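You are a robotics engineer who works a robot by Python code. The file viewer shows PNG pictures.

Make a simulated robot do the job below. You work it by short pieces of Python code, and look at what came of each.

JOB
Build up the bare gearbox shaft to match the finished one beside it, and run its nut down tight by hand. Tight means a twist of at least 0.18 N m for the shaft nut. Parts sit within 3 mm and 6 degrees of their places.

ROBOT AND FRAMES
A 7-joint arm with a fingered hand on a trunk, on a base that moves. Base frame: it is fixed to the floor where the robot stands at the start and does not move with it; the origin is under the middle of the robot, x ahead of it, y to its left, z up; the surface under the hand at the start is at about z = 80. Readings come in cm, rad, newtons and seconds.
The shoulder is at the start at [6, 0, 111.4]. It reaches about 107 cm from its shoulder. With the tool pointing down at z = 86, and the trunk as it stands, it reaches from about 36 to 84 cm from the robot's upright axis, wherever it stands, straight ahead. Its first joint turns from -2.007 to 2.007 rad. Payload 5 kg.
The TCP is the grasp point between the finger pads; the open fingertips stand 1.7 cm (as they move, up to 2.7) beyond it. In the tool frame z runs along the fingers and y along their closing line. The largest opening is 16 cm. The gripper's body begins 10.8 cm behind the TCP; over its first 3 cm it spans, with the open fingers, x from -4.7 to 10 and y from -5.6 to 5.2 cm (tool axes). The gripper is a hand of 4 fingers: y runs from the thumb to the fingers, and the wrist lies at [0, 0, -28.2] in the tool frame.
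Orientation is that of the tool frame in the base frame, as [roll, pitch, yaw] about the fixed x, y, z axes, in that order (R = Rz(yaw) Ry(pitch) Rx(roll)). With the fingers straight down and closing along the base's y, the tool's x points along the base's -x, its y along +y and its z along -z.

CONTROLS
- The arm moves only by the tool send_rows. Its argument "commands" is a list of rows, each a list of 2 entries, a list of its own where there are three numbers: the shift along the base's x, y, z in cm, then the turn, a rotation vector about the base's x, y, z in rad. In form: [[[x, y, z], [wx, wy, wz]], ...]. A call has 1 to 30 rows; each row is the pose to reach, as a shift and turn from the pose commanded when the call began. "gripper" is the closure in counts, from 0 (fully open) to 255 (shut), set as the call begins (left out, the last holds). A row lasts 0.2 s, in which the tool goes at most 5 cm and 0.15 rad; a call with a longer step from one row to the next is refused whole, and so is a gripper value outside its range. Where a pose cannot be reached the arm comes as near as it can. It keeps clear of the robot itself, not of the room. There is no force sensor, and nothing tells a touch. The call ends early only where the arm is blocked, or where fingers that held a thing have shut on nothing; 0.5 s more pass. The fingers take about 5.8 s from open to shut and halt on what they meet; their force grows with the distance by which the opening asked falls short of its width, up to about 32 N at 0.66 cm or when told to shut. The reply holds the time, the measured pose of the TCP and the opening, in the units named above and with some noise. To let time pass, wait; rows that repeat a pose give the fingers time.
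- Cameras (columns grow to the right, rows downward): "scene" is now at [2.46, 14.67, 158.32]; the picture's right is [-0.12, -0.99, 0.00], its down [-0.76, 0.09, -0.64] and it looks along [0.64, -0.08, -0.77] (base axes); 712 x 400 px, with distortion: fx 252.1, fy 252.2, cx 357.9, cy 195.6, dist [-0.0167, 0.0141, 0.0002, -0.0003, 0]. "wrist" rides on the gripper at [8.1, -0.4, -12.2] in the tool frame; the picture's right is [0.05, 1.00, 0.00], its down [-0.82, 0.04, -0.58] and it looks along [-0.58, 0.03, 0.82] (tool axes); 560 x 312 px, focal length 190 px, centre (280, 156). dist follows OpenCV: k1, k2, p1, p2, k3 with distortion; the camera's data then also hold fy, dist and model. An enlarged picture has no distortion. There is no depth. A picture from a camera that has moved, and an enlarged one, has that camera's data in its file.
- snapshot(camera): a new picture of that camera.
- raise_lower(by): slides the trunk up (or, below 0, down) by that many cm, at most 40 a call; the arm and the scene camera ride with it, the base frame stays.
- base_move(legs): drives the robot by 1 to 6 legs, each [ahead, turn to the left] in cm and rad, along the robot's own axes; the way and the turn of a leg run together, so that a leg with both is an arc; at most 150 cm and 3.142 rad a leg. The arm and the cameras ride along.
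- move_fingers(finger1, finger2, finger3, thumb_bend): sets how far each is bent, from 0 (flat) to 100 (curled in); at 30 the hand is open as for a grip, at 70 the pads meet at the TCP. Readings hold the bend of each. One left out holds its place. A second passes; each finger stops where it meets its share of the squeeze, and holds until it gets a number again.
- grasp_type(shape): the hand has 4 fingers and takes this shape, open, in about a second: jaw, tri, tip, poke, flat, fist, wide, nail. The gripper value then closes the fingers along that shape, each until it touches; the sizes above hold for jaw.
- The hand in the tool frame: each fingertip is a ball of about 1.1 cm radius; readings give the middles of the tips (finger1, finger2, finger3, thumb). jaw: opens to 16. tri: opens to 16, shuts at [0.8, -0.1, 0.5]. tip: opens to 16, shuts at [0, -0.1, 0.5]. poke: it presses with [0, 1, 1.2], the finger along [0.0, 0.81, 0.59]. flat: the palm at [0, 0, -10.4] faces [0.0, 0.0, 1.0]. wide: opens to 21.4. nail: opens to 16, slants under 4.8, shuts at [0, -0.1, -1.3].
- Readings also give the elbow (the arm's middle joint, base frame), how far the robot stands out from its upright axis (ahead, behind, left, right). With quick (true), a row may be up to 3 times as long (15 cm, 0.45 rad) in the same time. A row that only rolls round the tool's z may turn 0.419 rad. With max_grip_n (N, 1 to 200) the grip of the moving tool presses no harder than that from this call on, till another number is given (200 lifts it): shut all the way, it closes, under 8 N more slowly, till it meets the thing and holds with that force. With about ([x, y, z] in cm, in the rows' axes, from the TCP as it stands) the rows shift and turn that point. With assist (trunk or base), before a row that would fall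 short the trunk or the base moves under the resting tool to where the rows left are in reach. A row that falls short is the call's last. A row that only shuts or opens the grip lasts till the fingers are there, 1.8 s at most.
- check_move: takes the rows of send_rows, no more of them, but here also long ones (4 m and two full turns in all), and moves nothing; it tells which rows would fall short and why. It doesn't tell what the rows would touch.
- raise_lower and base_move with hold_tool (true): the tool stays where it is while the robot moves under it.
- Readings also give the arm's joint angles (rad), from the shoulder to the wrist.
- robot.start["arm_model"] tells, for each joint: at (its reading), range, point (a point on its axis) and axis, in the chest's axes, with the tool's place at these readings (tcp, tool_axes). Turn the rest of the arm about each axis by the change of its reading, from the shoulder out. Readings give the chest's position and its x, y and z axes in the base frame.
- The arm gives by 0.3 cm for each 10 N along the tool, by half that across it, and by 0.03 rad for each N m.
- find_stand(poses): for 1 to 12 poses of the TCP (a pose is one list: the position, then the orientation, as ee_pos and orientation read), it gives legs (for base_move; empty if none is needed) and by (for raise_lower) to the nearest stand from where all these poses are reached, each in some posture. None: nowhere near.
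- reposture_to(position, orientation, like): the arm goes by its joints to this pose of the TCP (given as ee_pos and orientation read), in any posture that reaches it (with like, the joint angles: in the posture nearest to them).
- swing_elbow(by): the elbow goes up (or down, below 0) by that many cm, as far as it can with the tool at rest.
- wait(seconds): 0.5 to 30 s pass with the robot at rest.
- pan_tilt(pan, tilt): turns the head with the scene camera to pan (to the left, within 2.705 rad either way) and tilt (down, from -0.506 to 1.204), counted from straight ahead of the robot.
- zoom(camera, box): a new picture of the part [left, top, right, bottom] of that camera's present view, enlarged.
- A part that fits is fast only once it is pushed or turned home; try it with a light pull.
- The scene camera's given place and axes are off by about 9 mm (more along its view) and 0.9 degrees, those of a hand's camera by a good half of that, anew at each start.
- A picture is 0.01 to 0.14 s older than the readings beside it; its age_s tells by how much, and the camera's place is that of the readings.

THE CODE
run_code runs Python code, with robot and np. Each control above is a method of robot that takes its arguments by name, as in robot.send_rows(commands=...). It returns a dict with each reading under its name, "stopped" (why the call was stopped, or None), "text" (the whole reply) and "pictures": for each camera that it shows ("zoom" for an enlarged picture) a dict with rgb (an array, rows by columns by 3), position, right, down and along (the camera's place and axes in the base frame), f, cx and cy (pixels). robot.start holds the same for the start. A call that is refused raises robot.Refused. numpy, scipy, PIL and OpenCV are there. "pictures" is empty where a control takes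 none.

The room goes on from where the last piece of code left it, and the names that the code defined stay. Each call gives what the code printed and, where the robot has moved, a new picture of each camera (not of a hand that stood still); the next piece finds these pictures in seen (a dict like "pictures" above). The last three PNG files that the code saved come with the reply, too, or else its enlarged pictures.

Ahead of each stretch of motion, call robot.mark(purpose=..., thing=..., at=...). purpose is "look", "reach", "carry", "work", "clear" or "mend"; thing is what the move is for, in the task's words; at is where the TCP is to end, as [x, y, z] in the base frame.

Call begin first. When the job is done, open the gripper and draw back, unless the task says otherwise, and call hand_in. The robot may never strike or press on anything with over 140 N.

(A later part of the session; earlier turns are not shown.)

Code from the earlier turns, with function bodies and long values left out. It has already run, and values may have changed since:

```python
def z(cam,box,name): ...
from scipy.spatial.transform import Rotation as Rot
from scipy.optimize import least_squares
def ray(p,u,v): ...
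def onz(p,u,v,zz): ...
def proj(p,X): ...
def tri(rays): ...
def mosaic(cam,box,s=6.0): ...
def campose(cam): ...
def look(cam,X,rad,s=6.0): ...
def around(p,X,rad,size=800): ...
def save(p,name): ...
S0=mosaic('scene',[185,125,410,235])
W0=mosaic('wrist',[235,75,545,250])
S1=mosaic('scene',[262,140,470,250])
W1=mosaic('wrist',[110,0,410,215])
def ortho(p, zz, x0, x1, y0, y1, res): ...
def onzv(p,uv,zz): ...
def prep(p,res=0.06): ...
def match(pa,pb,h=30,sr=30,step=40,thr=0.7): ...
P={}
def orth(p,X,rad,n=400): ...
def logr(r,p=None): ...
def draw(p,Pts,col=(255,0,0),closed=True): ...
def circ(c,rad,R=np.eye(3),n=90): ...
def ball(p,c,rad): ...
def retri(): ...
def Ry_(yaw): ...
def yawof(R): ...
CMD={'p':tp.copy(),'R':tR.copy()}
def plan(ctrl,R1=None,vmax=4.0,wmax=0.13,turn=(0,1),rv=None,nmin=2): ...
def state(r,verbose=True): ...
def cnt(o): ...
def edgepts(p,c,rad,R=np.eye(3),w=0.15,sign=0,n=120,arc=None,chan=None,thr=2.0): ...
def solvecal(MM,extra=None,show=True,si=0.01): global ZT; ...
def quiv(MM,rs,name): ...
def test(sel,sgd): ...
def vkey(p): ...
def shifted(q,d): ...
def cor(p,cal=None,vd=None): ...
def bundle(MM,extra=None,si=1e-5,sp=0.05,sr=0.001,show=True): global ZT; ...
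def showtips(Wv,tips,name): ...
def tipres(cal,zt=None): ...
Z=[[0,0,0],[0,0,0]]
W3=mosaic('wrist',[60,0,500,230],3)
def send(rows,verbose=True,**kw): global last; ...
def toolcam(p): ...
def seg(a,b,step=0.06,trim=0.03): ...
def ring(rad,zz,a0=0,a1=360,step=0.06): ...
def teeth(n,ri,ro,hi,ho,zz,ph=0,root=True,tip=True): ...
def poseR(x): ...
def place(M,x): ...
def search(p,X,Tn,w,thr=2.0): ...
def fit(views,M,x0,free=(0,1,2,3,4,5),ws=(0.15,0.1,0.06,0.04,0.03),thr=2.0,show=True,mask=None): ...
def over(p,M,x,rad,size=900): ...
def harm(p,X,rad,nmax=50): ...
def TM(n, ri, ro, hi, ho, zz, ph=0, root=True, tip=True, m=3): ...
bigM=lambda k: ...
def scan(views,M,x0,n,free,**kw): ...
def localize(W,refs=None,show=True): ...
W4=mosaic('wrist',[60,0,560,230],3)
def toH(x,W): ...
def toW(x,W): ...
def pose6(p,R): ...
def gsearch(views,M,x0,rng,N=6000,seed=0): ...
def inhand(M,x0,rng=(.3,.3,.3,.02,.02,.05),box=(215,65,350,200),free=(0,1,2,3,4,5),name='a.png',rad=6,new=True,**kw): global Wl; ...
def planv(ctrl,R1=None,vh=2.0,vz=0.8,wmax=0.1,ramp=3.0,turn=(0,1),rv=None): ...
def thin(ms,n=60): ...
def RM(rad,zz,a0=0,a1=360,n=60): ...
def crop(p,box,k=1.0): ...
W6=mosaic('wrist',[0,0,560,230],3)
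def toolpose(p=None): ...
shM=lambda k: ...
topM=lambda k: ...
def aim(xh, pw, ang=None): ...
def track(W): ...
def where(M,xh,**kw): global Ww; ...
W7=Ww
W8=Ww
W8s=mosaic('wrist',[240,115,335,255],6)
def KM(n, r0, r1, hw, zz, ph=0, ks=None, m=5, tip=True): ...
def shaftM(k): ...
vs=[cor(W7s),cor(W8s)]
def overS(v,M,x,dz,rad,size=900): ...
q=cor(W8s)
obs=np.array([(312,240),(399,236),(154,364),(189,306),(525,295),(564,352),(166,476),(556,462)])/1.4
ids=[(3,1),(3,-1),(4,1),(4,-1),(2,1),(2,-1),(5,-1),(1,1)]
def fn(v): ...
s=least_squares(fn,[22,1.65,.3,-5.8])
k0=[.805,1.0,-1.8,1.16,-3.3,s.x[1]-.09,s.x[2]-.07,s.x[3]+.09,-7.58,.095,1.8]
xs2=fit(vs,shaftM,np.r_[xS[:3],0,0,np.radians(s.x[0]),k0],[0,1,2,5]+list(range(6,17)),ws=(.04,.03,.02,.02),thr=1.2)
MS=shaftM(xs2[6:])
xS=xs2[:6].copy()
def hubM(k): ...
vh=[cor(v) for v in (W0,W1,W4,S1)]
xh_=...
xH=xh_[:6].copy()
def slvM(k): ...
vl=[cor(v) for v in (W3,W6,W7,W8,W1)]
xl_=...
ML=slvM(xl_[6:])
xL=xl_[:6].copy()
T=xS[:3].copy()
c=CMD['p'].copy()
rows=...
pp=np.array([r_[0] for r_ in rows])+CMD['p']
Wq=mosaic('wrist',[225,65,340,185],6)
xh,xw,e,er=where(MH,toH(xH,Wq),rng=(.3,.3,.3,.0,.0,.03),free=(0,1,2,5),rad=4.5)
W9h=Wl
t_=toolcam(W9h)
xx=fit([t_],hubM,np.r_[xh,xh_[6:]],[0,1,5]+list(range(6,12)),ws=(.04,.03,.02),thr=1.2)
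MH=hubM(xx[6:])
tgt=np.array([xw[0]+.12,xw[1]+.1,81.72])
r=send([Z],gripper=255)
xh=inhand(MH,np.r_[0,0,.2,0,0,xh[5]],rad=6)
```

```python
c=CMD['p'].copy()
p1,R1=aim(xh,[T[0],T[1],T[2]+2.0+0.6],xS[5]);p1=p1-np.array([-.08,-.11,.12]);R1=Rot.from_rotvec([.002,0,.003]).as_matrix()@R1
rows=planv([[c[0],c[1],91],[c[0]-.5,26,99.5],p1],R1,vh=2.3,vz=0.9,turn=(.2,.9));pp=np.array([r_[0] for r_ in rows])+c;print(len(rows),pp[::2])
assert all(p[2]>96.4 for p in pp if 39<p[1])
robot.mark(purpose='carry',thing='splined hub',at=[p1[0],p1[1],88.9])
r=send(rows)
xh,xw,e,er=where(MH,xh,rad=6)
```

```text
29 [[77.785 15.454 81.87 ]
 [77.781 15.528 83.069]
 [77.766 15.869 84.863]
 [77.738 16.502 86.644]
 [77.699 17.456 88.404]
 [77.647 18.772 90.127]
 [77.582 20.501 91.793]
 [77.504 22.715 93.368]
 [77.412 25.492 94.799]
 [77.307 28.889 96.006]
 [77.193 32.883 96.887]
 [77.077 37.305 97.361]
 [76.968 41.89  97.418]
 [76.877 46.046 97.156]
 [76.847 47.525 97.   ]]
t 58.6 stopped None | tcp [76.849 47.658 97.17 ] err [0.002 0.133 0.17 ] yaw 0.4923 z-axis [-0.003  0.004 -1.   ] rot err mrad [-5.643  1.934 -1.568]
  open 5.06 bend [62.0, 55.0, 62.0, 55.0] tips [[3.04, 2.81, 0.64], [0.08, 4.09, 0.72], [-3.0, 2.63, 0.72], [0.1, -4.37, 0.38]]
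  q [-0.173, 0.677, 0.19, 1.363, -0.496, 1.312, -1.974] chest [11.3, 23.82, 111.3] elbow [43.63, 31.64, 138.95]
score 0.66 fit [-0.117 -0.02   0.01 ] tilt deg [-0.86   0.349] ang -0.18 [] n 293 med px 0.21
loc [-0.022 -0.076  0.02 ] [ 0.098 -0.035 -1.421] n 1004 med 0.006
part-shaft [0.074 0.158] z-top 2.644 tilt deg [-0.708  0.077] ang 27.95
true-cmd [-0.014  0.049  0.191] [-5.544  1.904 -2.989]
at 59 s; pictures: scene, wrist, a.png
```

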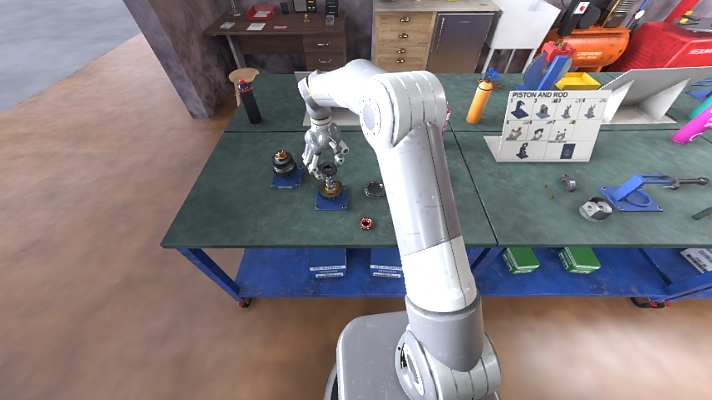

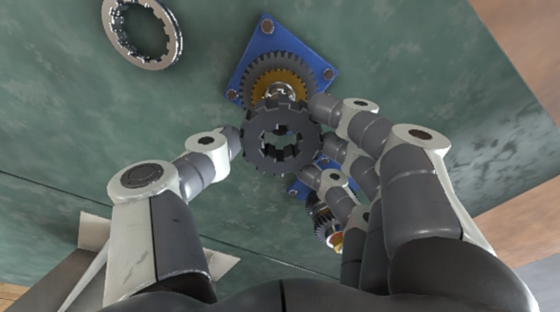

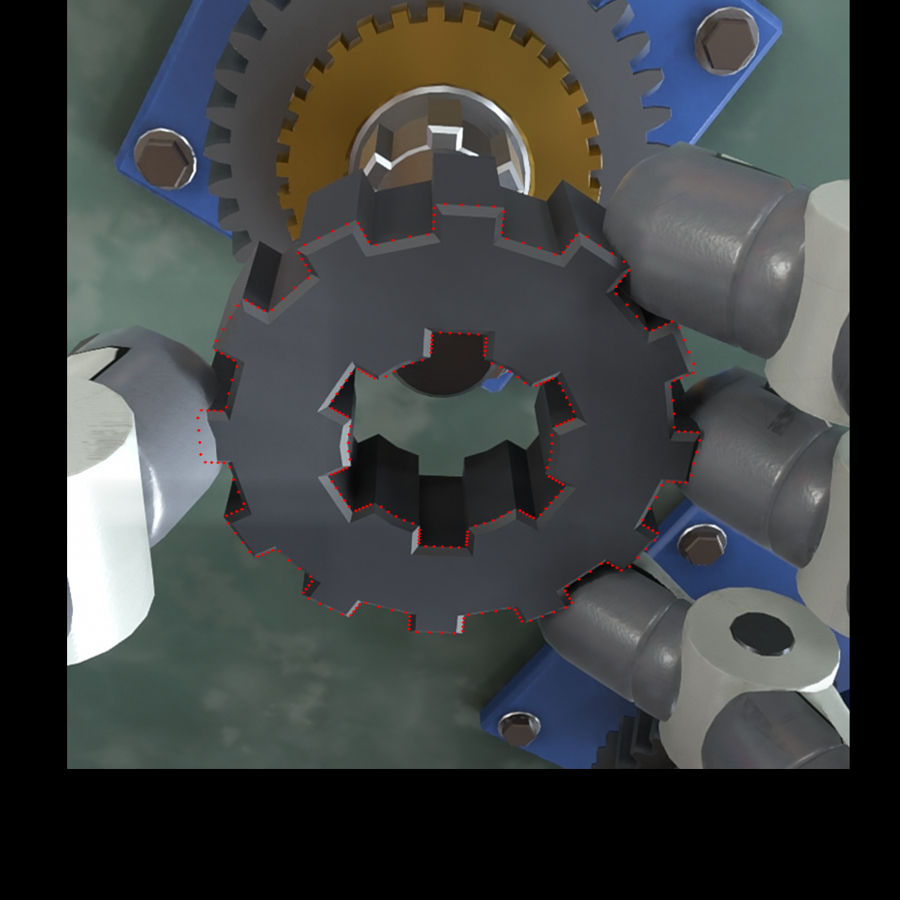

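```python
def step(xh,ztop,ang=None,vz=0.7,k=1.0,kr=1.0,**kw):
    p1,R1=aim(xh,[T[0],T[1],T[2]+ztop],ang);p1=p1-e*k;R1=Rot.from_rotvec(-er*kr).as_matrix()@R1;c=CMD['p'].copy();print('move',p1-c,Rot.from_matrix(R1@CMD['R'].T).as_rotvec()*1e3)
    m=np.r_[p1[:2],c[2]]
    return send(planv([m+(p1-m)*.1,m+(p1-m)*.3,p1],R1,vz=vz,turn=(0,.35),ramp=2),**kw)
r=step(xh,-3.3,xS[5],kr=0.6)
BX=(225,85,345,255)
def rel(M,xh,dz,Ms=None,**kw):
    # held part against the shaft, both from one picture
    xh,xw,e,er=where(M,xh,box=BX,**kw)
    Ms=MS[MS[:,2]>dz] if Ms is None else Ms
    xs=fit([cor(Wl)],Ms,xS,(0,1),ws=(.05,.04,.03),thr=1.2);d=xs[:3]-xS[:3];print('shaft seen off by',d,'=> part-shaft',(xw[:3]-xs[:3]))
    return xh,xw-np.r_[d,0,0,0],e-d,er
xh,xw,e,er=rel(MH,xh,-2.5,rad=6)
```

```text
move [-0.074 -0.158 -5.943] [10.145 -0.548 -1.186]
t 61.1 stopped None | tcp [76.899 47.479 91.153] err [0.126 0.112 0.096] yaw 0.4930 z-axis [-0.002  0.014 -1.   ] rot err mrad [-5.437  1.391  0.279]
  open 5.1 bend [62.0, 55.0, 63.0, 55.0] tips [[3.04, 2.81, 0.64], [0.03, 4.09, 0.62], [-2.98, 2.56, 0.64], [0.1, -4.37, 0.38]]
  q [-0.161, 0.74, 0.195, 1.419, -0.459, 1.164, -1.92] chest [11.3, 23.83, 111.3] elbow [45.23, 32.01, 137.34]
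score 0.54 fit [-0.126 -0.037  0.027] tilt deg [-0.395 -0.157] ang -0.21 [] n 256 med px 0.27
loc [-0.111 -0.072  0.082] [-0.75   1.309 -1.61 ] n 631 med 0.007
part-shaft [ 0.02  -0.049] z-top -3.309 tilt deg [ 0.485 -0.136] ang 27.94
true-cmd [0.006 0.02  0.166] [-6.185  2.704 -1.327]
fit [76.666 47.344 94.557] tilt deg [0. 0.] ang 27.95 [] n 198 med px 0.28
shaft seen off by [0. 0. 0.] => part-shaft [ 0.02  -0.049 -3.309]
at 61 s; pictures: scene, wrist, a.png
```

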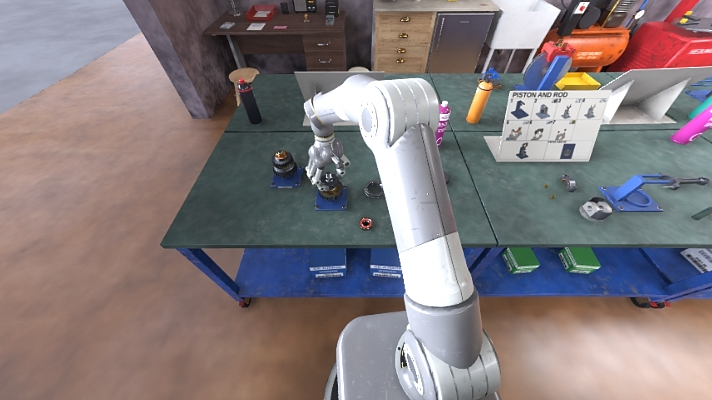

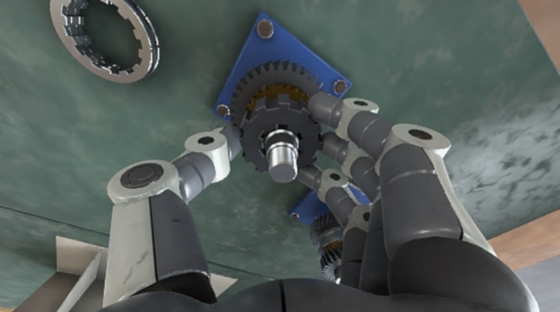

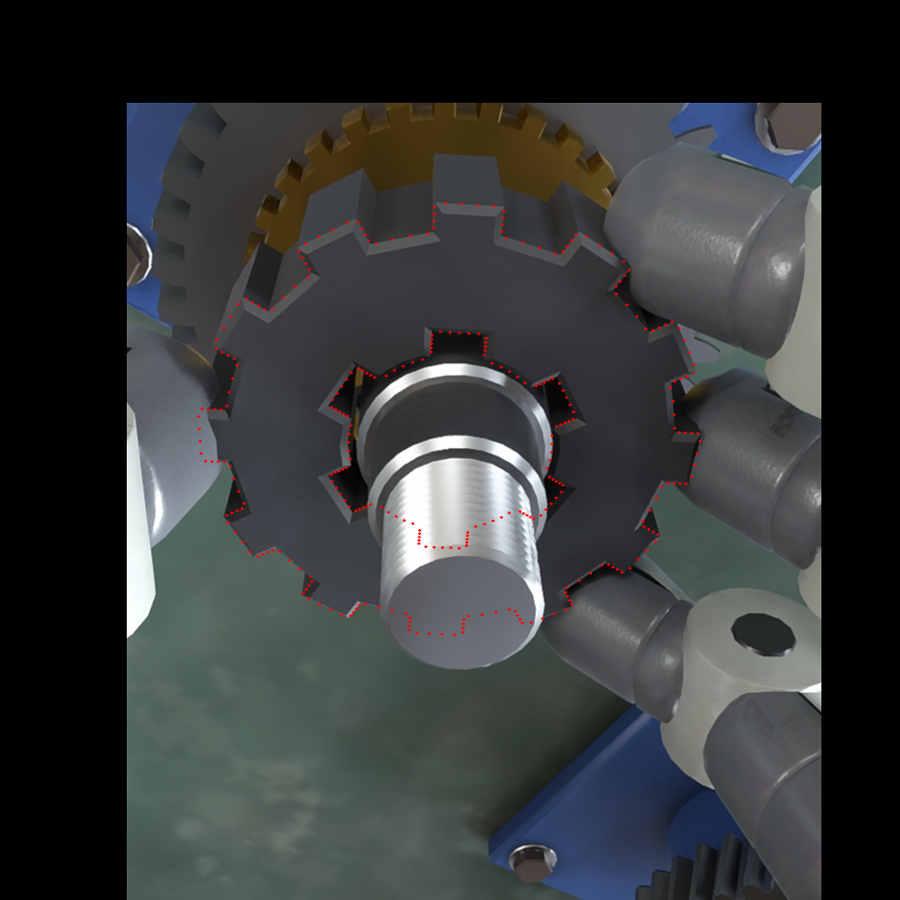

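```python
def fit(views,M,x0,free=(0,1,2,3,4,5),ws=(0.15,0.1,0.06,0.04,0.03),thr=2.0,show=True,mask=None):
    x=np.array(x0,float);free=list(free);mk=(lambda x:M(x[6:])) if callable(M) else (lambda x:M)
    for w in ws:
        X,Tn=place(mk(x),x);obs=[search(p,X,Tn,w,thr) for p in views]
        if mask:obs=[(q,n,ok&mask(p,X)) for p,(q,n,ok) in zip(views,obs)]
        def fn(y):
            xx=x.copy();xx[free]+=y;X,_=place(mk(xx),xx)
            return np.concatenate([((proj(p,X[ok])-q[ok])*n[ok]).sum(1) for p,(q,n,ok) in zip(views,obs)])
        r0=fn(np.zeros(len(free)));J=np.stack([(fn(d*1e-4)-r0)/1e-4 for d in np.eye(len(free))],1);y=np.zeros(len(free));c=max(0.7,w*12)
        for it in range(25):
            wt=1/(1+((r0+J@y)/(c*(3 if it<3 else 1)))**2);y=-np.linalg.solve(J.T@(J*wt[:,None])+1e-1*np.eye(len(free)),J.T@(wt*r0))
        res=fn(y);x[free]+=y
    if show:print('fit',x[:3],'tilt deg',np.degrees(x[3:5]),'ang %.2f'%np.degrees(x[5]),x[6:],'n',len(res),'med px %.2f'%np.median(np.abs(res)))
    return x
xs=fit([cor(Wl)],MS[MS[:,2]>-3.4],xS,(0,1,2),ws=(.05,.04,.03),thr=1.2)
tgt=CMD['p']+[-0.01,0.02,-(5.6-3.309)-0.25]
r=send(planv([tgt],vz=0.45,ramp=2))
xh,xw,e,er=rel(MH,xh,-4,rad=6)
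```

```text
fit [76.653 47.336 94.581] tilt deg [0. 0.] ang 27.95 [] n 316 med px 0.35
t 62.8 stopped None | tcp [76.769 47.44  88.914] err [0.006 0.053 0.398] yaw 0.4939 z-axis [-0.003  0.013 -1.   ] rot err mrad [-6.658  1.901  1.134]
  open 5.11 bend [62.0, 55.0, 63.0, 55.0] tips [[3.04, 2.81, 0.64], [0.03, 4.09, 0.62], [-2.98, 2.56, 0.64], [0.1, -4.37, 0.38]]
  q [-0.161, 0.771, 0.195, 1.431, -0.454, 1.115, -1.899] chest [11.28, 23.84, 111.31] elbow [46.05, 32.15, 136.16]
score 0.49 fit [-0.123 -0.022  0.049] tilt deg [-0.626  0.206] ang -0.16 [] n 244 med px 0.40
loc [-0.02  -0.046  0.004] [ 0.579  0.399 -1.712] n 469 med 0.007
part-shaft [-0.012 -0.032] z-top -5.590 tilt deg [0.116 0.051] ang 28.03
true-cmd [-0.011  0.003  0.402] [-6.077  2.305 -0.576]
fit [76.663 47.345 94.557] tilt deg [0. 0.] ang 27.95 [] n 316 med px 0.24
shaft seen off by [-0.003  0.001  0.   ] => part-shaft [-0.009 -0.033 -5.59 ]
at 63 s; pictures: scene, wrist, a.png
```

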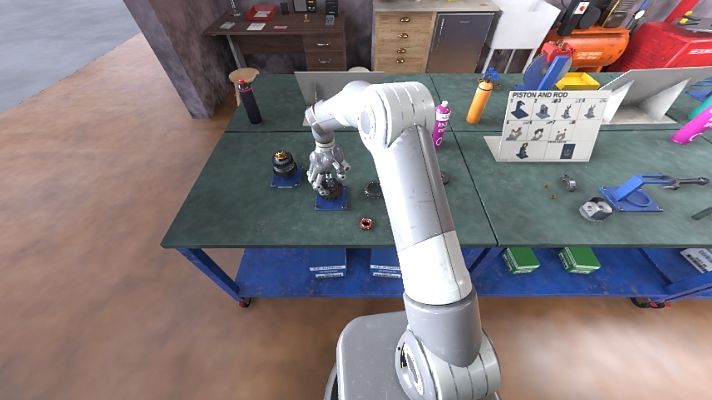

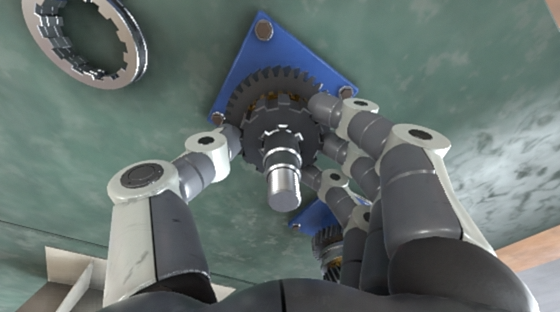

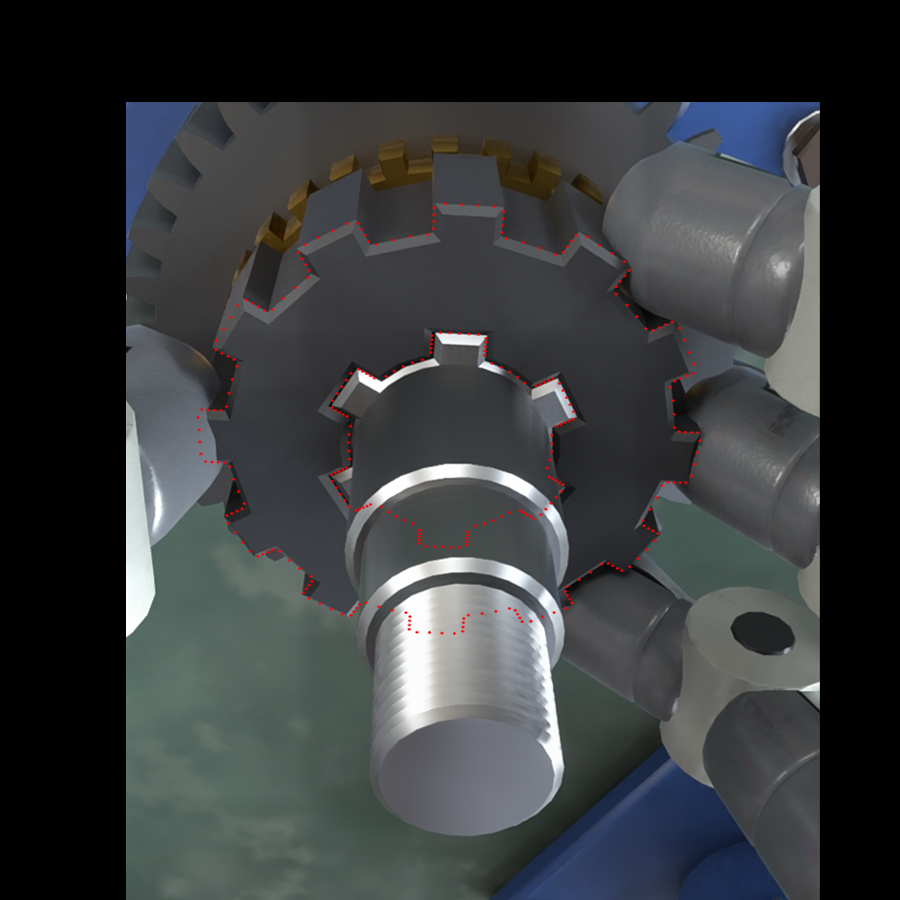

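```python
c=CMD['p'].copy()
robot.mark(purpose='clear',thing='splined hub',at=[c[0],c[1],c[2]+0.3])
r=send([[[0,0,0.3],[0,0,0]]],gripper=cnt(7.8))
assert r['opening']>7
tgt=[xL[0]+.1,xL[1]+.08,85.2]
rows=plan([[c[0],c[1],100],[c[0],c[1]+2,102],[xL[0],xL[1]+2,103],[xL[0],xL[1],95],tgt],Ry_(xL[5]),vmax=3.5)
pp=np.array([r_[0] for r_ in rows])+CMD['p'];print(pp);assert all(p[2]>97.0 for p in pp if 36.5<p[1]<44)
robot.mark(purpose='reach',thing='sleeve',at=[xL[0],xL[1],81.8])
r=send(rows,gripper=cnt(10.2))
Wq=mosaic('wrist',[270,120,290,140],6)
xh,xw,e,er=where(ML,toH(xL,Wq),rng=(.3,.3,.3,.0,.0,.03),free=(0,1,2,5),rad=5.5);print(xw)
```

```text
t 63.5 stopped None | tcp [76.896 47.12  88.894] err [ 0.132 -0.268  0.078] yaw 0.4897 z-axis [-0.002  0.021 -1.   ] rot err mrad [ 1.467  1.293 -3.09 ]
  open 5.6 bend [60.0, 53.0, 61.0, 54.0] tips [[3.0, 2.97, 0.64], [0.01, 4.41, 0.6], [-3.0, 2.83, 0.69], [-0.06, -4.47, 0.37]]
  q [-0.154, 0.768, 0.199, 1.435, -0.449, 1.11, -1.904] chest [11.27, 23.83, 111.3] elbow [45.81, 31.73, 136.46]
Traceback (most recent call last):
  File "code42", line 4, in <module>
    assert r['opening']>7
           ^^^^^^^^^^^^^^
AssertionError
at 64 s; pictures: scene, wrist
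```

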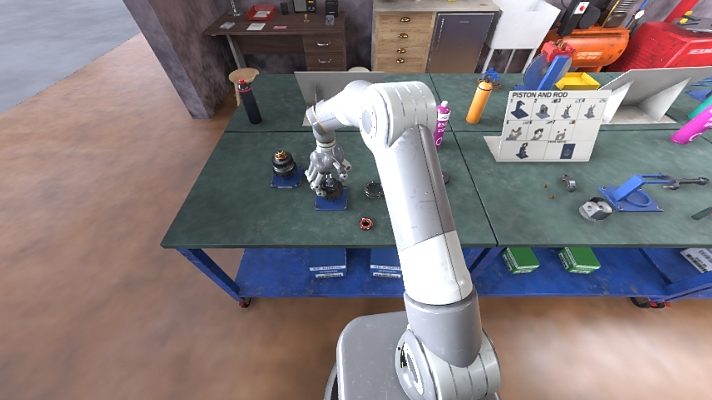

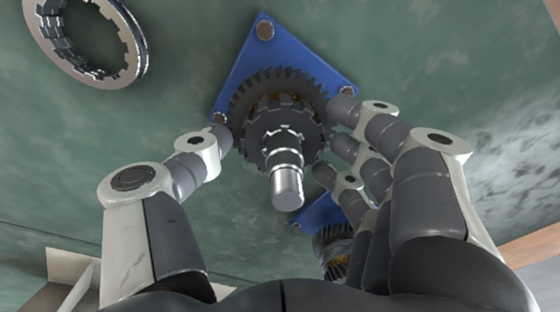

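```python
tgt=[xL[0]+.1,xL[1]+.08,85.2]
rows=plan([[c[0],c[1],101],[c[0],c[1]+2,103],[xL[0],xL[1]+1,104],[xL[0],xL[1],96],tgt],Ry_(xL[5]),vmax=3.5)
pp=np.array([r_[0] for r_ in rows])+CMD['p'];print(pp);assert all(p[2]>97.0 for p in pp if 37.5<p[1]<44)
robot.mark(purpose='reach',thing='sleeve',at=[xL[0],xL[1],81.8])
r=send(rows,gripper=cnt(10.2))
Wq=mosaic('wrist',[270,120,290,140],6)
xh,xw,e,er=where(ML,toH(xL,Wq),rng=(.3,.3,.3,.0,.0,.03),free=(0,1,2,5),rad=5.5);print(xw)
```

```text
[[ 76.763  47.389  89.397]
 [ 76.765  47.406  91.141]
 [ 76.792  47.387  94.047]
 [ 76.944  46.842  97.476]
 [ 77.387  44.744 100.134]
 [ 78.008  41.466 101.024]
 [ 78.617  38.071 100.603]
 [ 79.159  34.944  99.188]
 [ 79.587  32.407  96.856]
 [ 79.861  30.759  93.811]
 [ 79.998  29.973  90.423]
 [ 80.047  29.762  87.525]
 [ 80.065  29.742  85.781]
 [ 80.07   29.745  85.2  ]]
t 67.0 stopped None | tcp [79.927 29.793 85.255] err [-0.143  0.048  0.055] yaw 0.3749 z-axis [ 0.001 -0.002 -1.   ] rot err mrad [-2.036 -0.809  1.754]
  open 10.03 bend [45.0, 44.0, 45.0, 45.0] tips [[2.89, 6.08, 0.63], [0.0, 6.19, 0.68], [-3.0, 6.07, 0.61], [0.0, -6.31, 0.45]]
  q [0.073, 0.798, 0.127, 1.475, -0.394, 1.023, -2.047] chest [11.29, 23.82, 111.32] elbow [47.79, 24.97, 135.4]
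score 0.81 fit [-0.019 -0.046 -3.447] tilt deg [0.126 0.001] ang -0.06 [] n 292 med px 0.27
loc [ 0.061 -0.085  0.109] [ 0.869  0.577 -1.103] n 474 med 0.006
part-shaft [  3.319 -17.686] z-top -12.641 tilt deg [0.05  0.033] ang 21.36
true-cmd [-0.085 -0.034  0.163] [-1.167 -0.233  0.651]
[79.985 29.658 81.915  0.001  0.001  0.373]
at 67 s; pictures: scene, wrist, a.png
```

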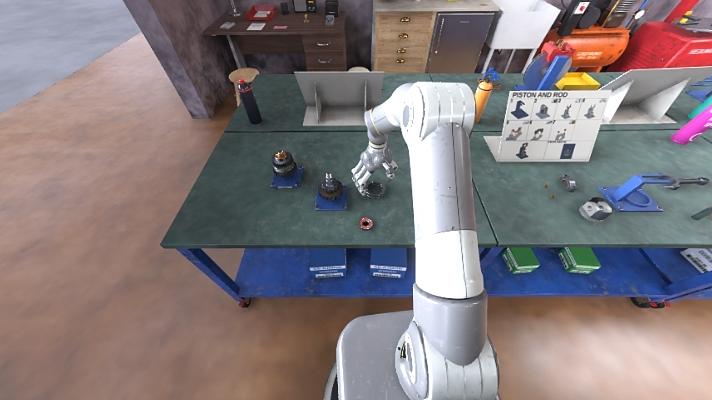

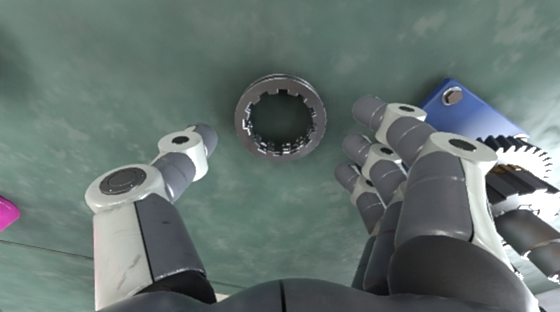

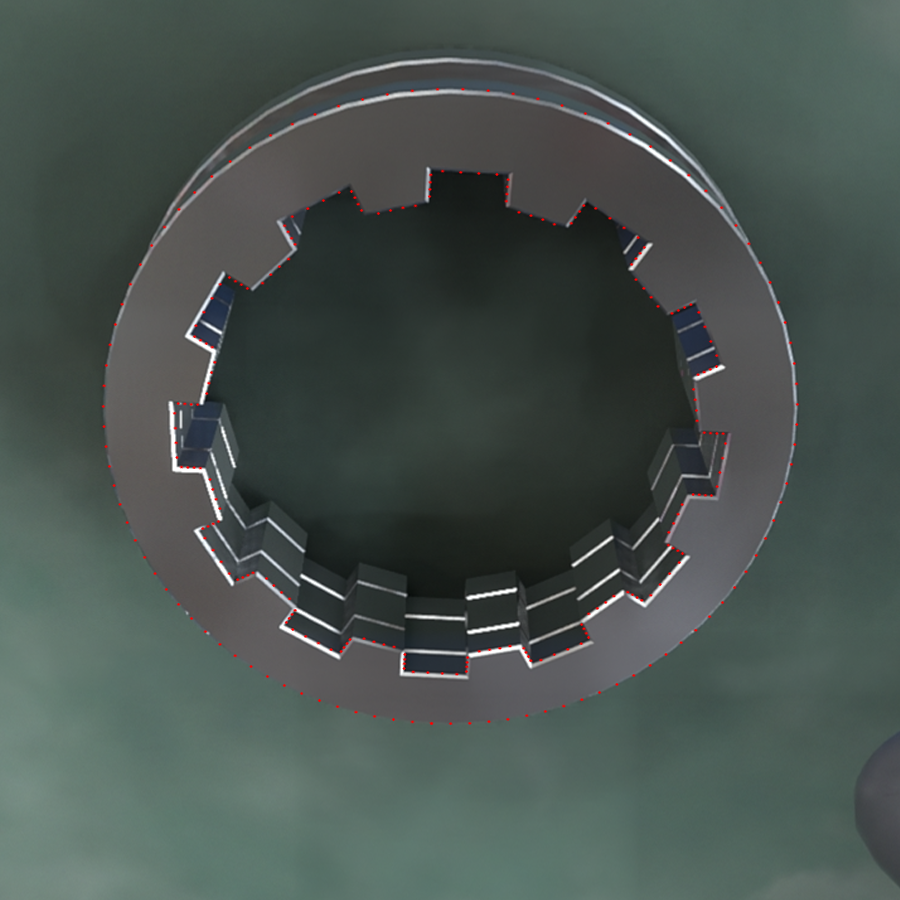

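```python
tgt=np.array([xw[0]+.06,xw[1]+.04,81.68])
r=send(plan([tgt],vmax=1.5))
r=send([Z],gripper=255)
xh=inhand(ML,np.r_[0,0,.05,0,0,xh[5]],rad=6.5)
```

```text
t 68.1 stopped None | tcp [79.998 29.526 81.863] err [-0.047 -0.172  0.183] yaw 0.3752 z-axis [ 0.    -0.001 -1.   ] rot err mrad [-1.224 -0.174  2.069]
  open 10.03 bend [45.0, 44.0, 45.0, 45.0] tips [[2.89, 6.08, 0.63], [0.0, 6.19, 0.68], [-3.0, 6.07, 0.61], [0.0, -6.31, 0.45]]
  q [0.077, 0.852, 0.129, 1.478, -0.386, 0.955, -2.023] chest [11.26, 23.81, 111.32] elbow [49.1, 24.99, 133.92]
t 70.8 stopped None | tcp [79.935 29.716 81.838] err [-0.11   0.018  0.158] yaw 0.3750 z-axis [-0.001  0.005 -1.   ] rot err mrad [5.48  0.948 1.843]
  open 7.06 bend [56.0, 51.0, 56.0, 50.0] tips [[2.98, 3.92, 0.59], [-0.01, 4.85, 0.5], [-3.02, 4.07, 0.63], [0.01, -5.15, 0.43]]
  q [0.08, 0.852, 0.133, 1.478, -0.382, 0.956, -2.026] chest [11.26, 23.82, 111.32] elbow [48.91, 24.75, 134.19]
score 0.78 fit [ 0.086 -0.072  0.015] tilt deg [-0.258  0.11 ] ang -0.26 [] n 286 med px 0.44
at 71 s; pictures: scene, wrist, a.png
```

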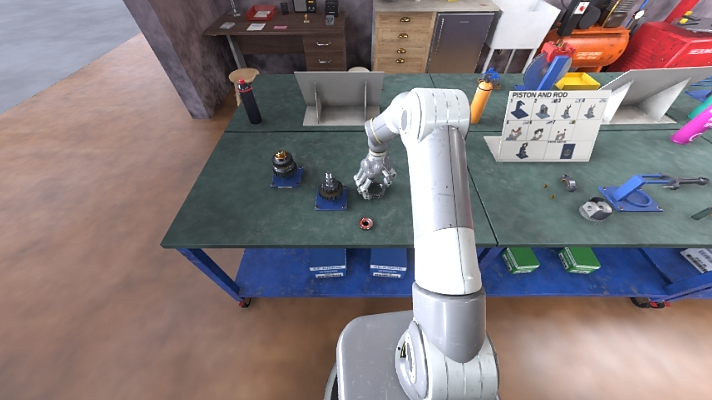

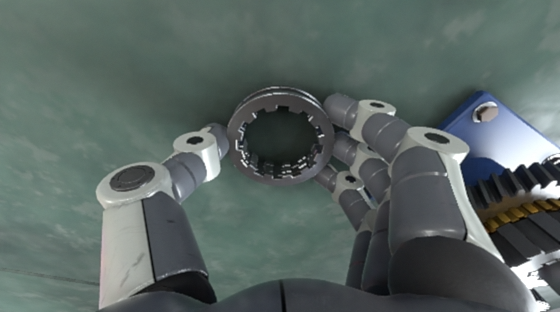

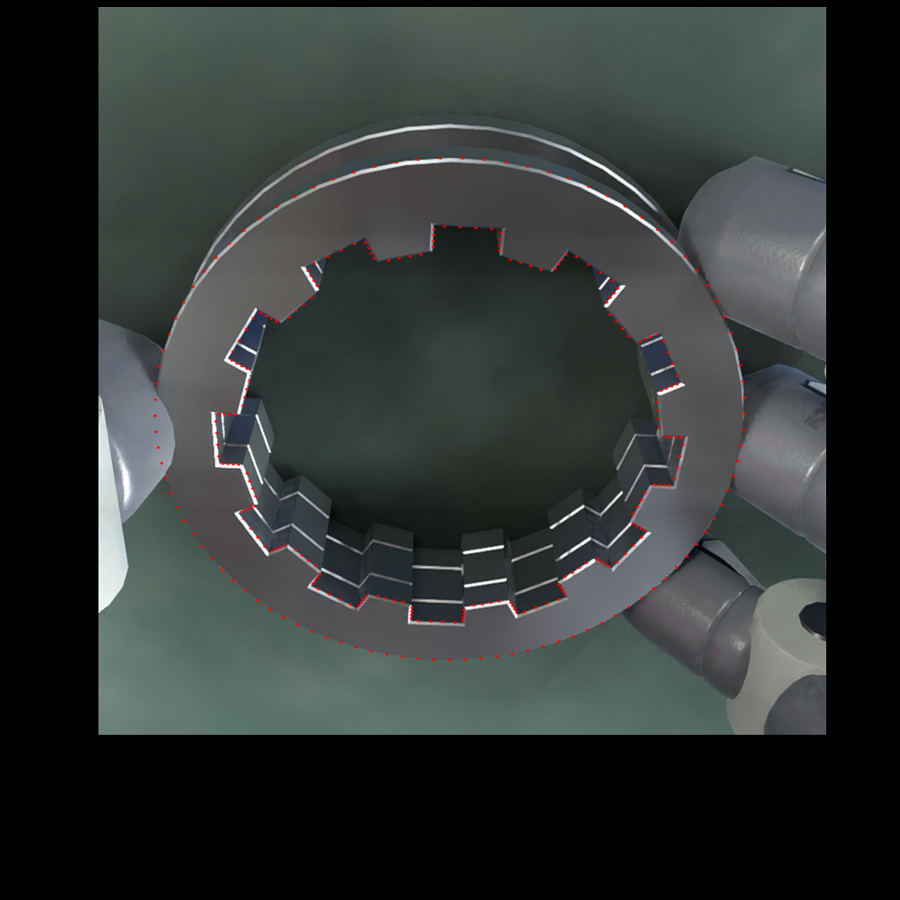

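```python
def rounded(pts,rad):
    pts=[np.array(p,float) for p in pts];o=[pts[0]]
    for a,b,c_,rr in zip(pts,pts[1:],pts[2:],rad):
        r1,r2=(rr,rr) if np.isscalar(rr) else rr
        A=b+(a-b)/np.linalg.norm(a-b)*r1;C=b+(c_-b)/np.linalg.norm(c_-b)*r2
        o+=[(1-u)**2*A+2*u*(1-u)*b+u*u*C for u in np.linspace(0,1,60)]
    return np.array(o+[pts[-1]])
def planp(pts,rad,R1=None,vh=2.0,vz=0.8,wmax=0.12,ramp=3.0,turn=(0,1),rv=None,pre=0):
    B=rounded([CMD['p']]+list(pts),rad)
    s=np.r_[0,np.cumsum(np.linalg.norm(np.diff(B,axis=0)/[vh,vh,vz],axis=1)+1e-9)]
    if rv is None: rv=np.zeros(3) if R1 is None else Rot.from_matrix(R1@CMD['R'].T).as_rotvec()
    rv=np.array(rv,float)
    for N in range(2,31-pre):
        t=(np.arange(N)+0.5);a=min(ramp,N/2)
        v=np.minimum(1,np.minimum(t,N-t)/a);f=np.cumsum(v)/v.sum()
        g=np.clip((f-turn[0])/(turn[1]-turn[0]),0,1);ww=np.outer(g,rv)
        if (v/v.sum()).max()*s[-1]<=1 and np.diff(np.r_[0,g]).max()*np.linalg.norm(rv)<=wmax:break
    pp=np.stack([np.interp(f*s[-1],s,B[:,k]) for k in range(3)],1)-CMD['p']
    return [[a.tolist(),b.tolist()] for a,b in zip(pp,ww)]
c=CMD['p'].copy()
p1,R1=aim(xh,[T[0],T[1],T[2]-3.65+0.5],np.radians(28));p1=p1-np.array([-.03,-.03,.16]);R1=Rot.from_rotvec([.004,-.002,.001]).as_matrix()@R1
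rows=planp([[c[0],c[1],97.6],[p1[0],p1[1],97.4],p1],[(9,9),(2,2)],R1,vh=2.3,vz=1.05,turn=(.15,.75));pp=np.array([r_[0] for r_ in rows])+c;print(len(rows),pp)
assert all(p[2]>96.8 for p in pp if 37.5<p[1]<46)
robot.mark(purpose='carry',thing='sleeve',at=[p1[0],p1[1],88.9])
r=send(rows)
BX=(215,80,350,230)
xh,xw,e,er=rel(ML,xh,-4,rad=6)
xhub=fit([cor(Wl)],MH,np.r_[T[:2],T[2]-5.6,0,0,xS[5]],(0,1,2,5),ws=(.06,.05,.04,.03),thr=1.2)
```

```text
30 [[80.045 29.698 81.85 ]
 [80.045 29.698 82.362]
 [80.045 29.698 83.214]
 [80.045 29.698 84.237]
 [80.045 29.698 85.26 ]
 [80.045 29.698 86.283]
 [80.045 29.698 87.306]
 [80.045 29.698 88.329]
 [80.042 29.715 89.352]
 [80.026 29.794 90.374]
 [79.995 29.953 91.394]
 [79.945 30.212 92.41 ]
 [79.869 30.598 93.417]
 [79.761 31.153 94.406]
 [79.606 31.942 95.36 ]
 [79.388 33.058 96.239]
 [79.086 34.605 96.961]
 [78.7   36.579 97.398]
 [78.274 38.759 97.498]
 [77.844 40.957 97.473]
 [77.415 43.156 97.448]
 [76.985 45.354 97.423]
 [76.669 46.969 96.836]
 [76.591 47.371 95.835]
 [76.586 47.397 94.812]
 [76.586 47.397 93.789]
 [76.586 47.397 92.766]
 [76.586 47.397 91.914]
 [76.586 47.397 91.402]
 [76.586 47.397 91.232]]
t 77.1 stopped None | tcp [76.656 47.439 91.268] err [0.07  0.042 0.036] yaw 0.4956 z-axis [ 0.     0.009 -1.   ] rot err mrad [0.355 1.256 1.381]
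  open 7.04 bend [56.0, 51.0, 56.0, 50.0] tips [[2.98, 3.92, 0.59], [-0.01, 4.85, 0.5], [-3.03, 3.89, 0.6], [0.01, -5.15, 0.43]]
  q [-0.169, 0.731, 0.187, 1.426, -0.456, 1.164, -1.925] chest [11.23, 23.83, 111.36] elbow [44.99, 31.85, 137.52]
score 0.75 fit [ 0.09  -0.089  0.007] tilt deg [-0.248  0.073] ang -0.31 [] n 262 med px 0.32
loc [-0.002 -0.054  0.168] [ 0.721  0.314 -0.27 ] n 627 med 0.008
part-shaft [0.107 0.013] z-top -3.112 tilt deg [ 0.317 -0.052] ang 28.07
true-cmd [ 0.066 -0.005  0.206] [1.076 1.569 1.112]
fit [76.659 47.342 94.557] tilt deg [0. 0.] ang 27.95 [] n 317 med px 0.31
shaft seen off by [-0.006 -0.002  0.   ] => part-shaft [ 0.113  0.015 -3.112]
fit [76.728 47.382 88.768] tilt deg [0. 0.] ang 27.95 [] n 169 med px 0.68
at 77 s; pictures: scene, wrist, a.png
```

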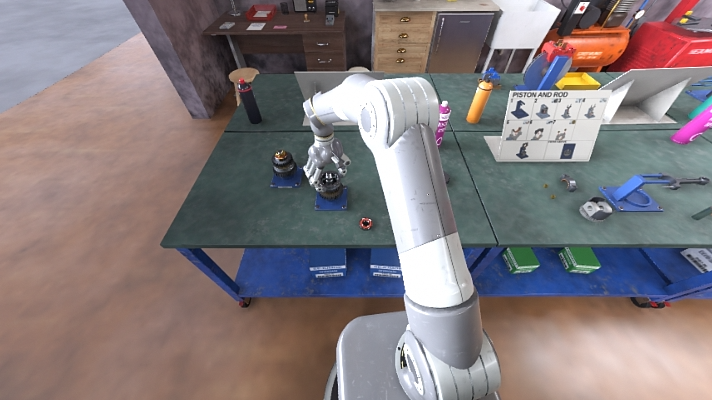

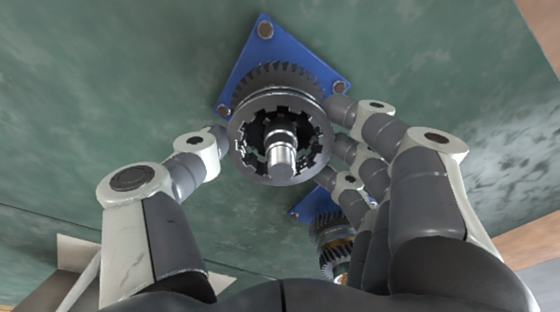

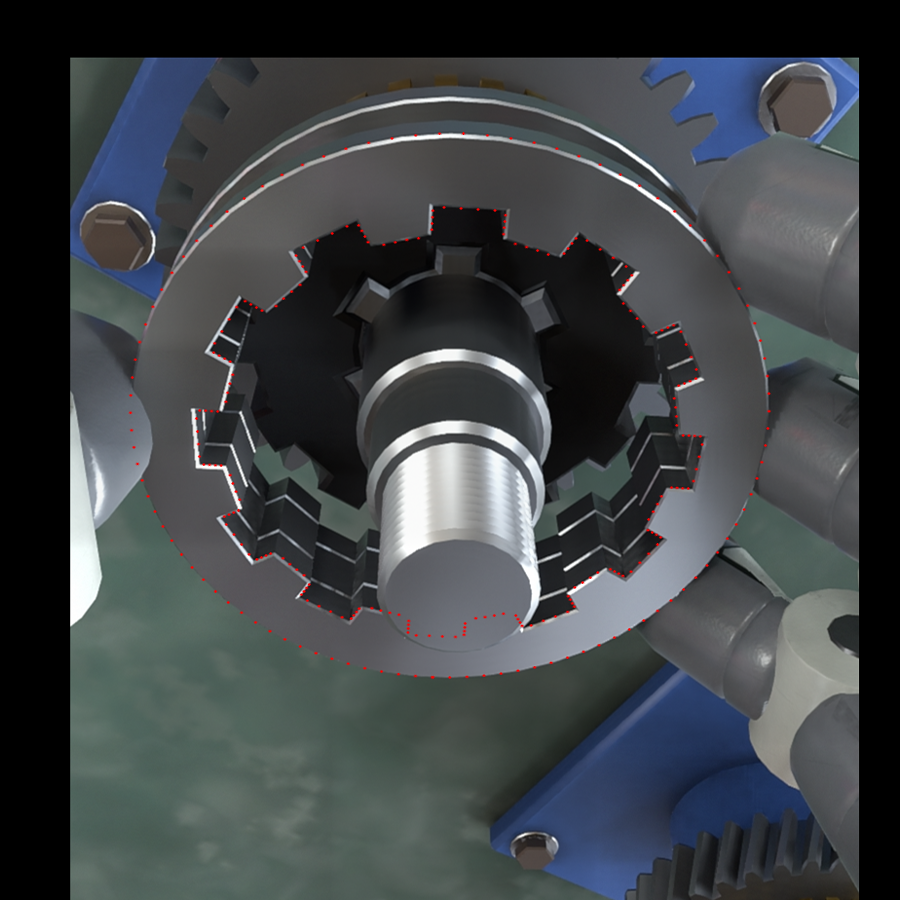

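```python
T2=fit([cor(S0),cor(S1),cor(W0)],RM(.807,0),np.r_[P['top2'][:2]+[.05,.05],T[2],0,0,0],(0,1),ws=(.1,.06,.05))[:3]
lev=[(0,.81),(-.6,1.0),(-1.8,2.45),(-3.2,2.45),(-3.2,4.08),(-4.92,4.08),(-5.65,4.2),(-7.55,4.2),(-8.28,4.92),(-10,4.92)]
def levels(v,T_,n=900):
    q=around(cor(v),T_-[0,0,5],7.5,n);az=np.degrees(np.arctan2(*(q['position']-T_)[1::-1]))
    for dz,rad in lev:draw(q,RM(rad,dz,az-80,az+80)[:,:3]+T_,closed=False)
    return q['rgb']
save(np.hstack([levels(S1,T2),levels(W0,T2)]),'a.png')
```

```text
fit [89.369 66.906 94.557] tilt deg [0. 0.] ang 0.00 [] n 168 med px 0.30
at 77 s; pictures: a.png
```

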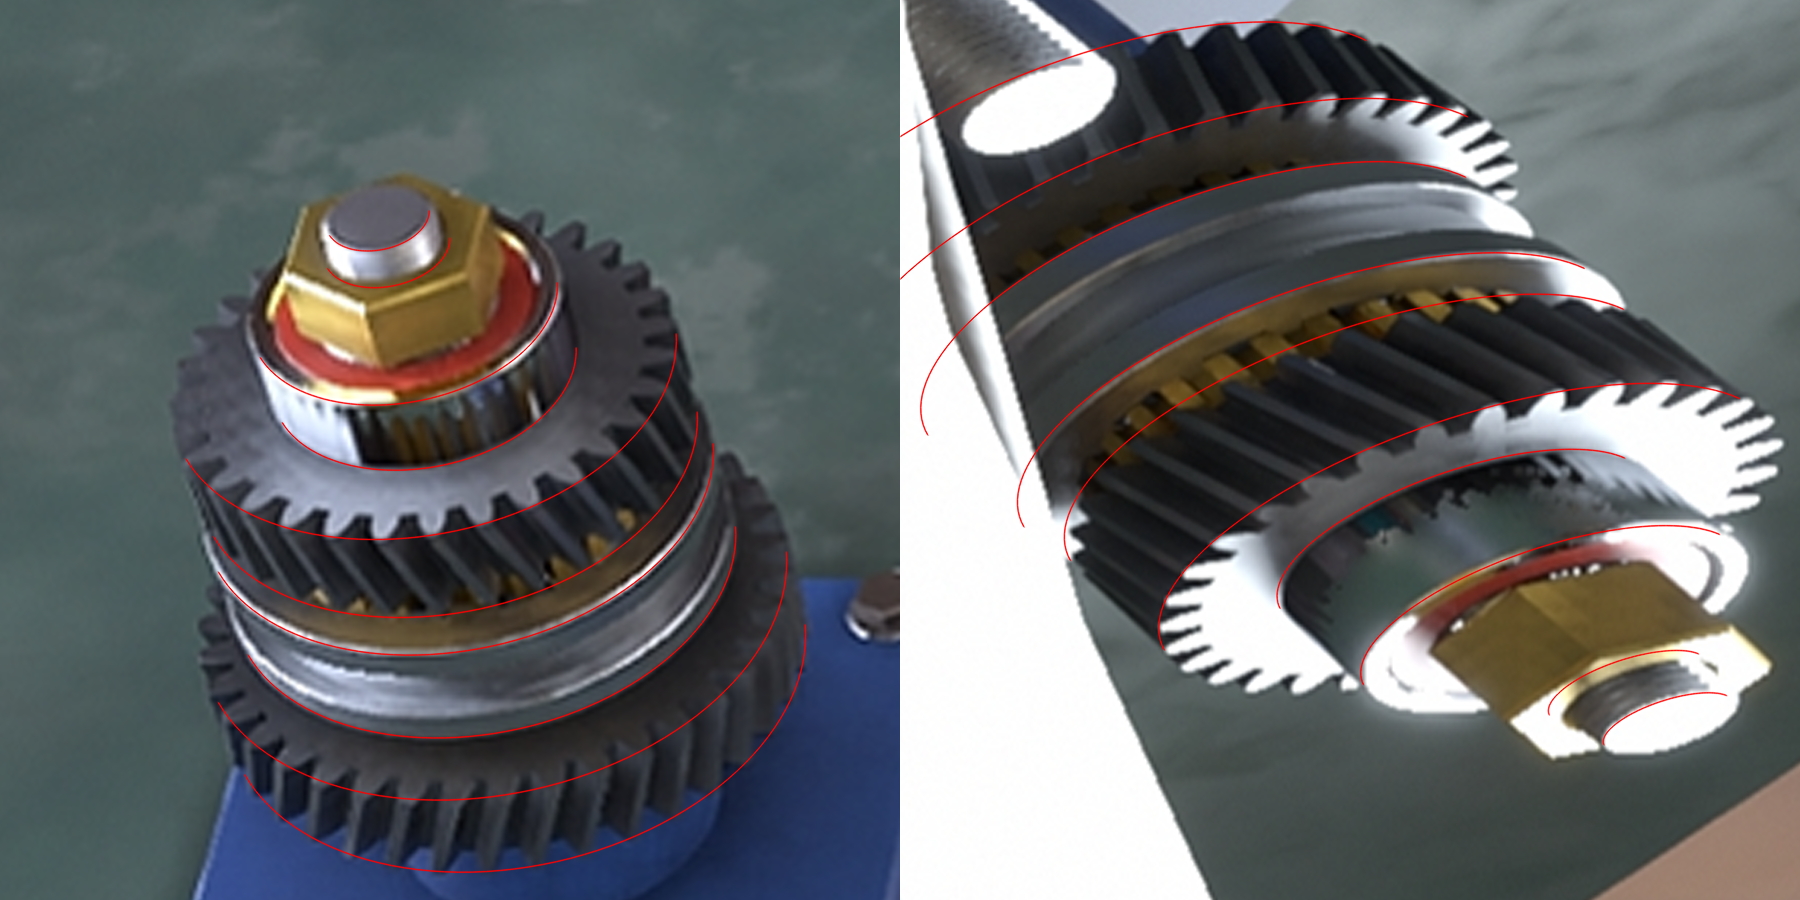

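```python
c=CMD['p'].copy();d=np.array([-0.11,-0.02,0]);dz=-(5.65-3.112)-0.2
rows=planp([c+d+[0,0,-.15],c+d+[0,0,dz]],[.08],vh=.12,vz=.45,ramp=1.5,rv=[-.003,0,0],turn=(0,.3));print(len(rows))
r=send(rows)
xh,xw,e,er=rel(ML,xh,-4,rad=6)
```

```text
9
t 79.0 stopped None | tcp [76.436 47.385 88.753] err [-0.039  0.008  0.259] yaw 0.4959 z-axis [ 0.002  0.003 -1.   ] rot err mrad [-2.927 -0.534  1.701]
  open 7.03 bend [56.0, 51.0, 56.0, 50.0] tips [[3.03, 3.84, 0.59], [-0.01, 4.85, 0.5], [-3.03, 3.89, 0.6], [0.01, -5.15, 0.43]]
  q [-0.175, 0.763, 0.183, 1.443, -0.452, 1.108, -1.894] chest [11.19, 23.82, 111.37] elbow [45.74, 32.33, 136.73]
score 0.70 fit [ 0.092 -0.086  0.021] tilt deg [-0.126  0.108] ang -0.34 [] n 257 med px 0.53
loc [ 0.037 -0.042  0.167] [-0.198  1.088 -0.419] n 452 med 0.008
part-shaft [-0.082 -0.038] z-top -5.624 tilt deg [-0.005 -0.022] ang 28.05
true-cmd [-0.014 -0.04   0.418] [-3.124  0.555  1.284]
fit [76.66  47.344 94.557] tilt deg [0. 0.] ang 27.95 [] n 317 med px 0.23
shaft seen off by [-0.006 -0.     0.   ] => part-shaft [-0.075 -0.038 -5.624]
at 79 s; pictures: scene, wrist, a.png
```

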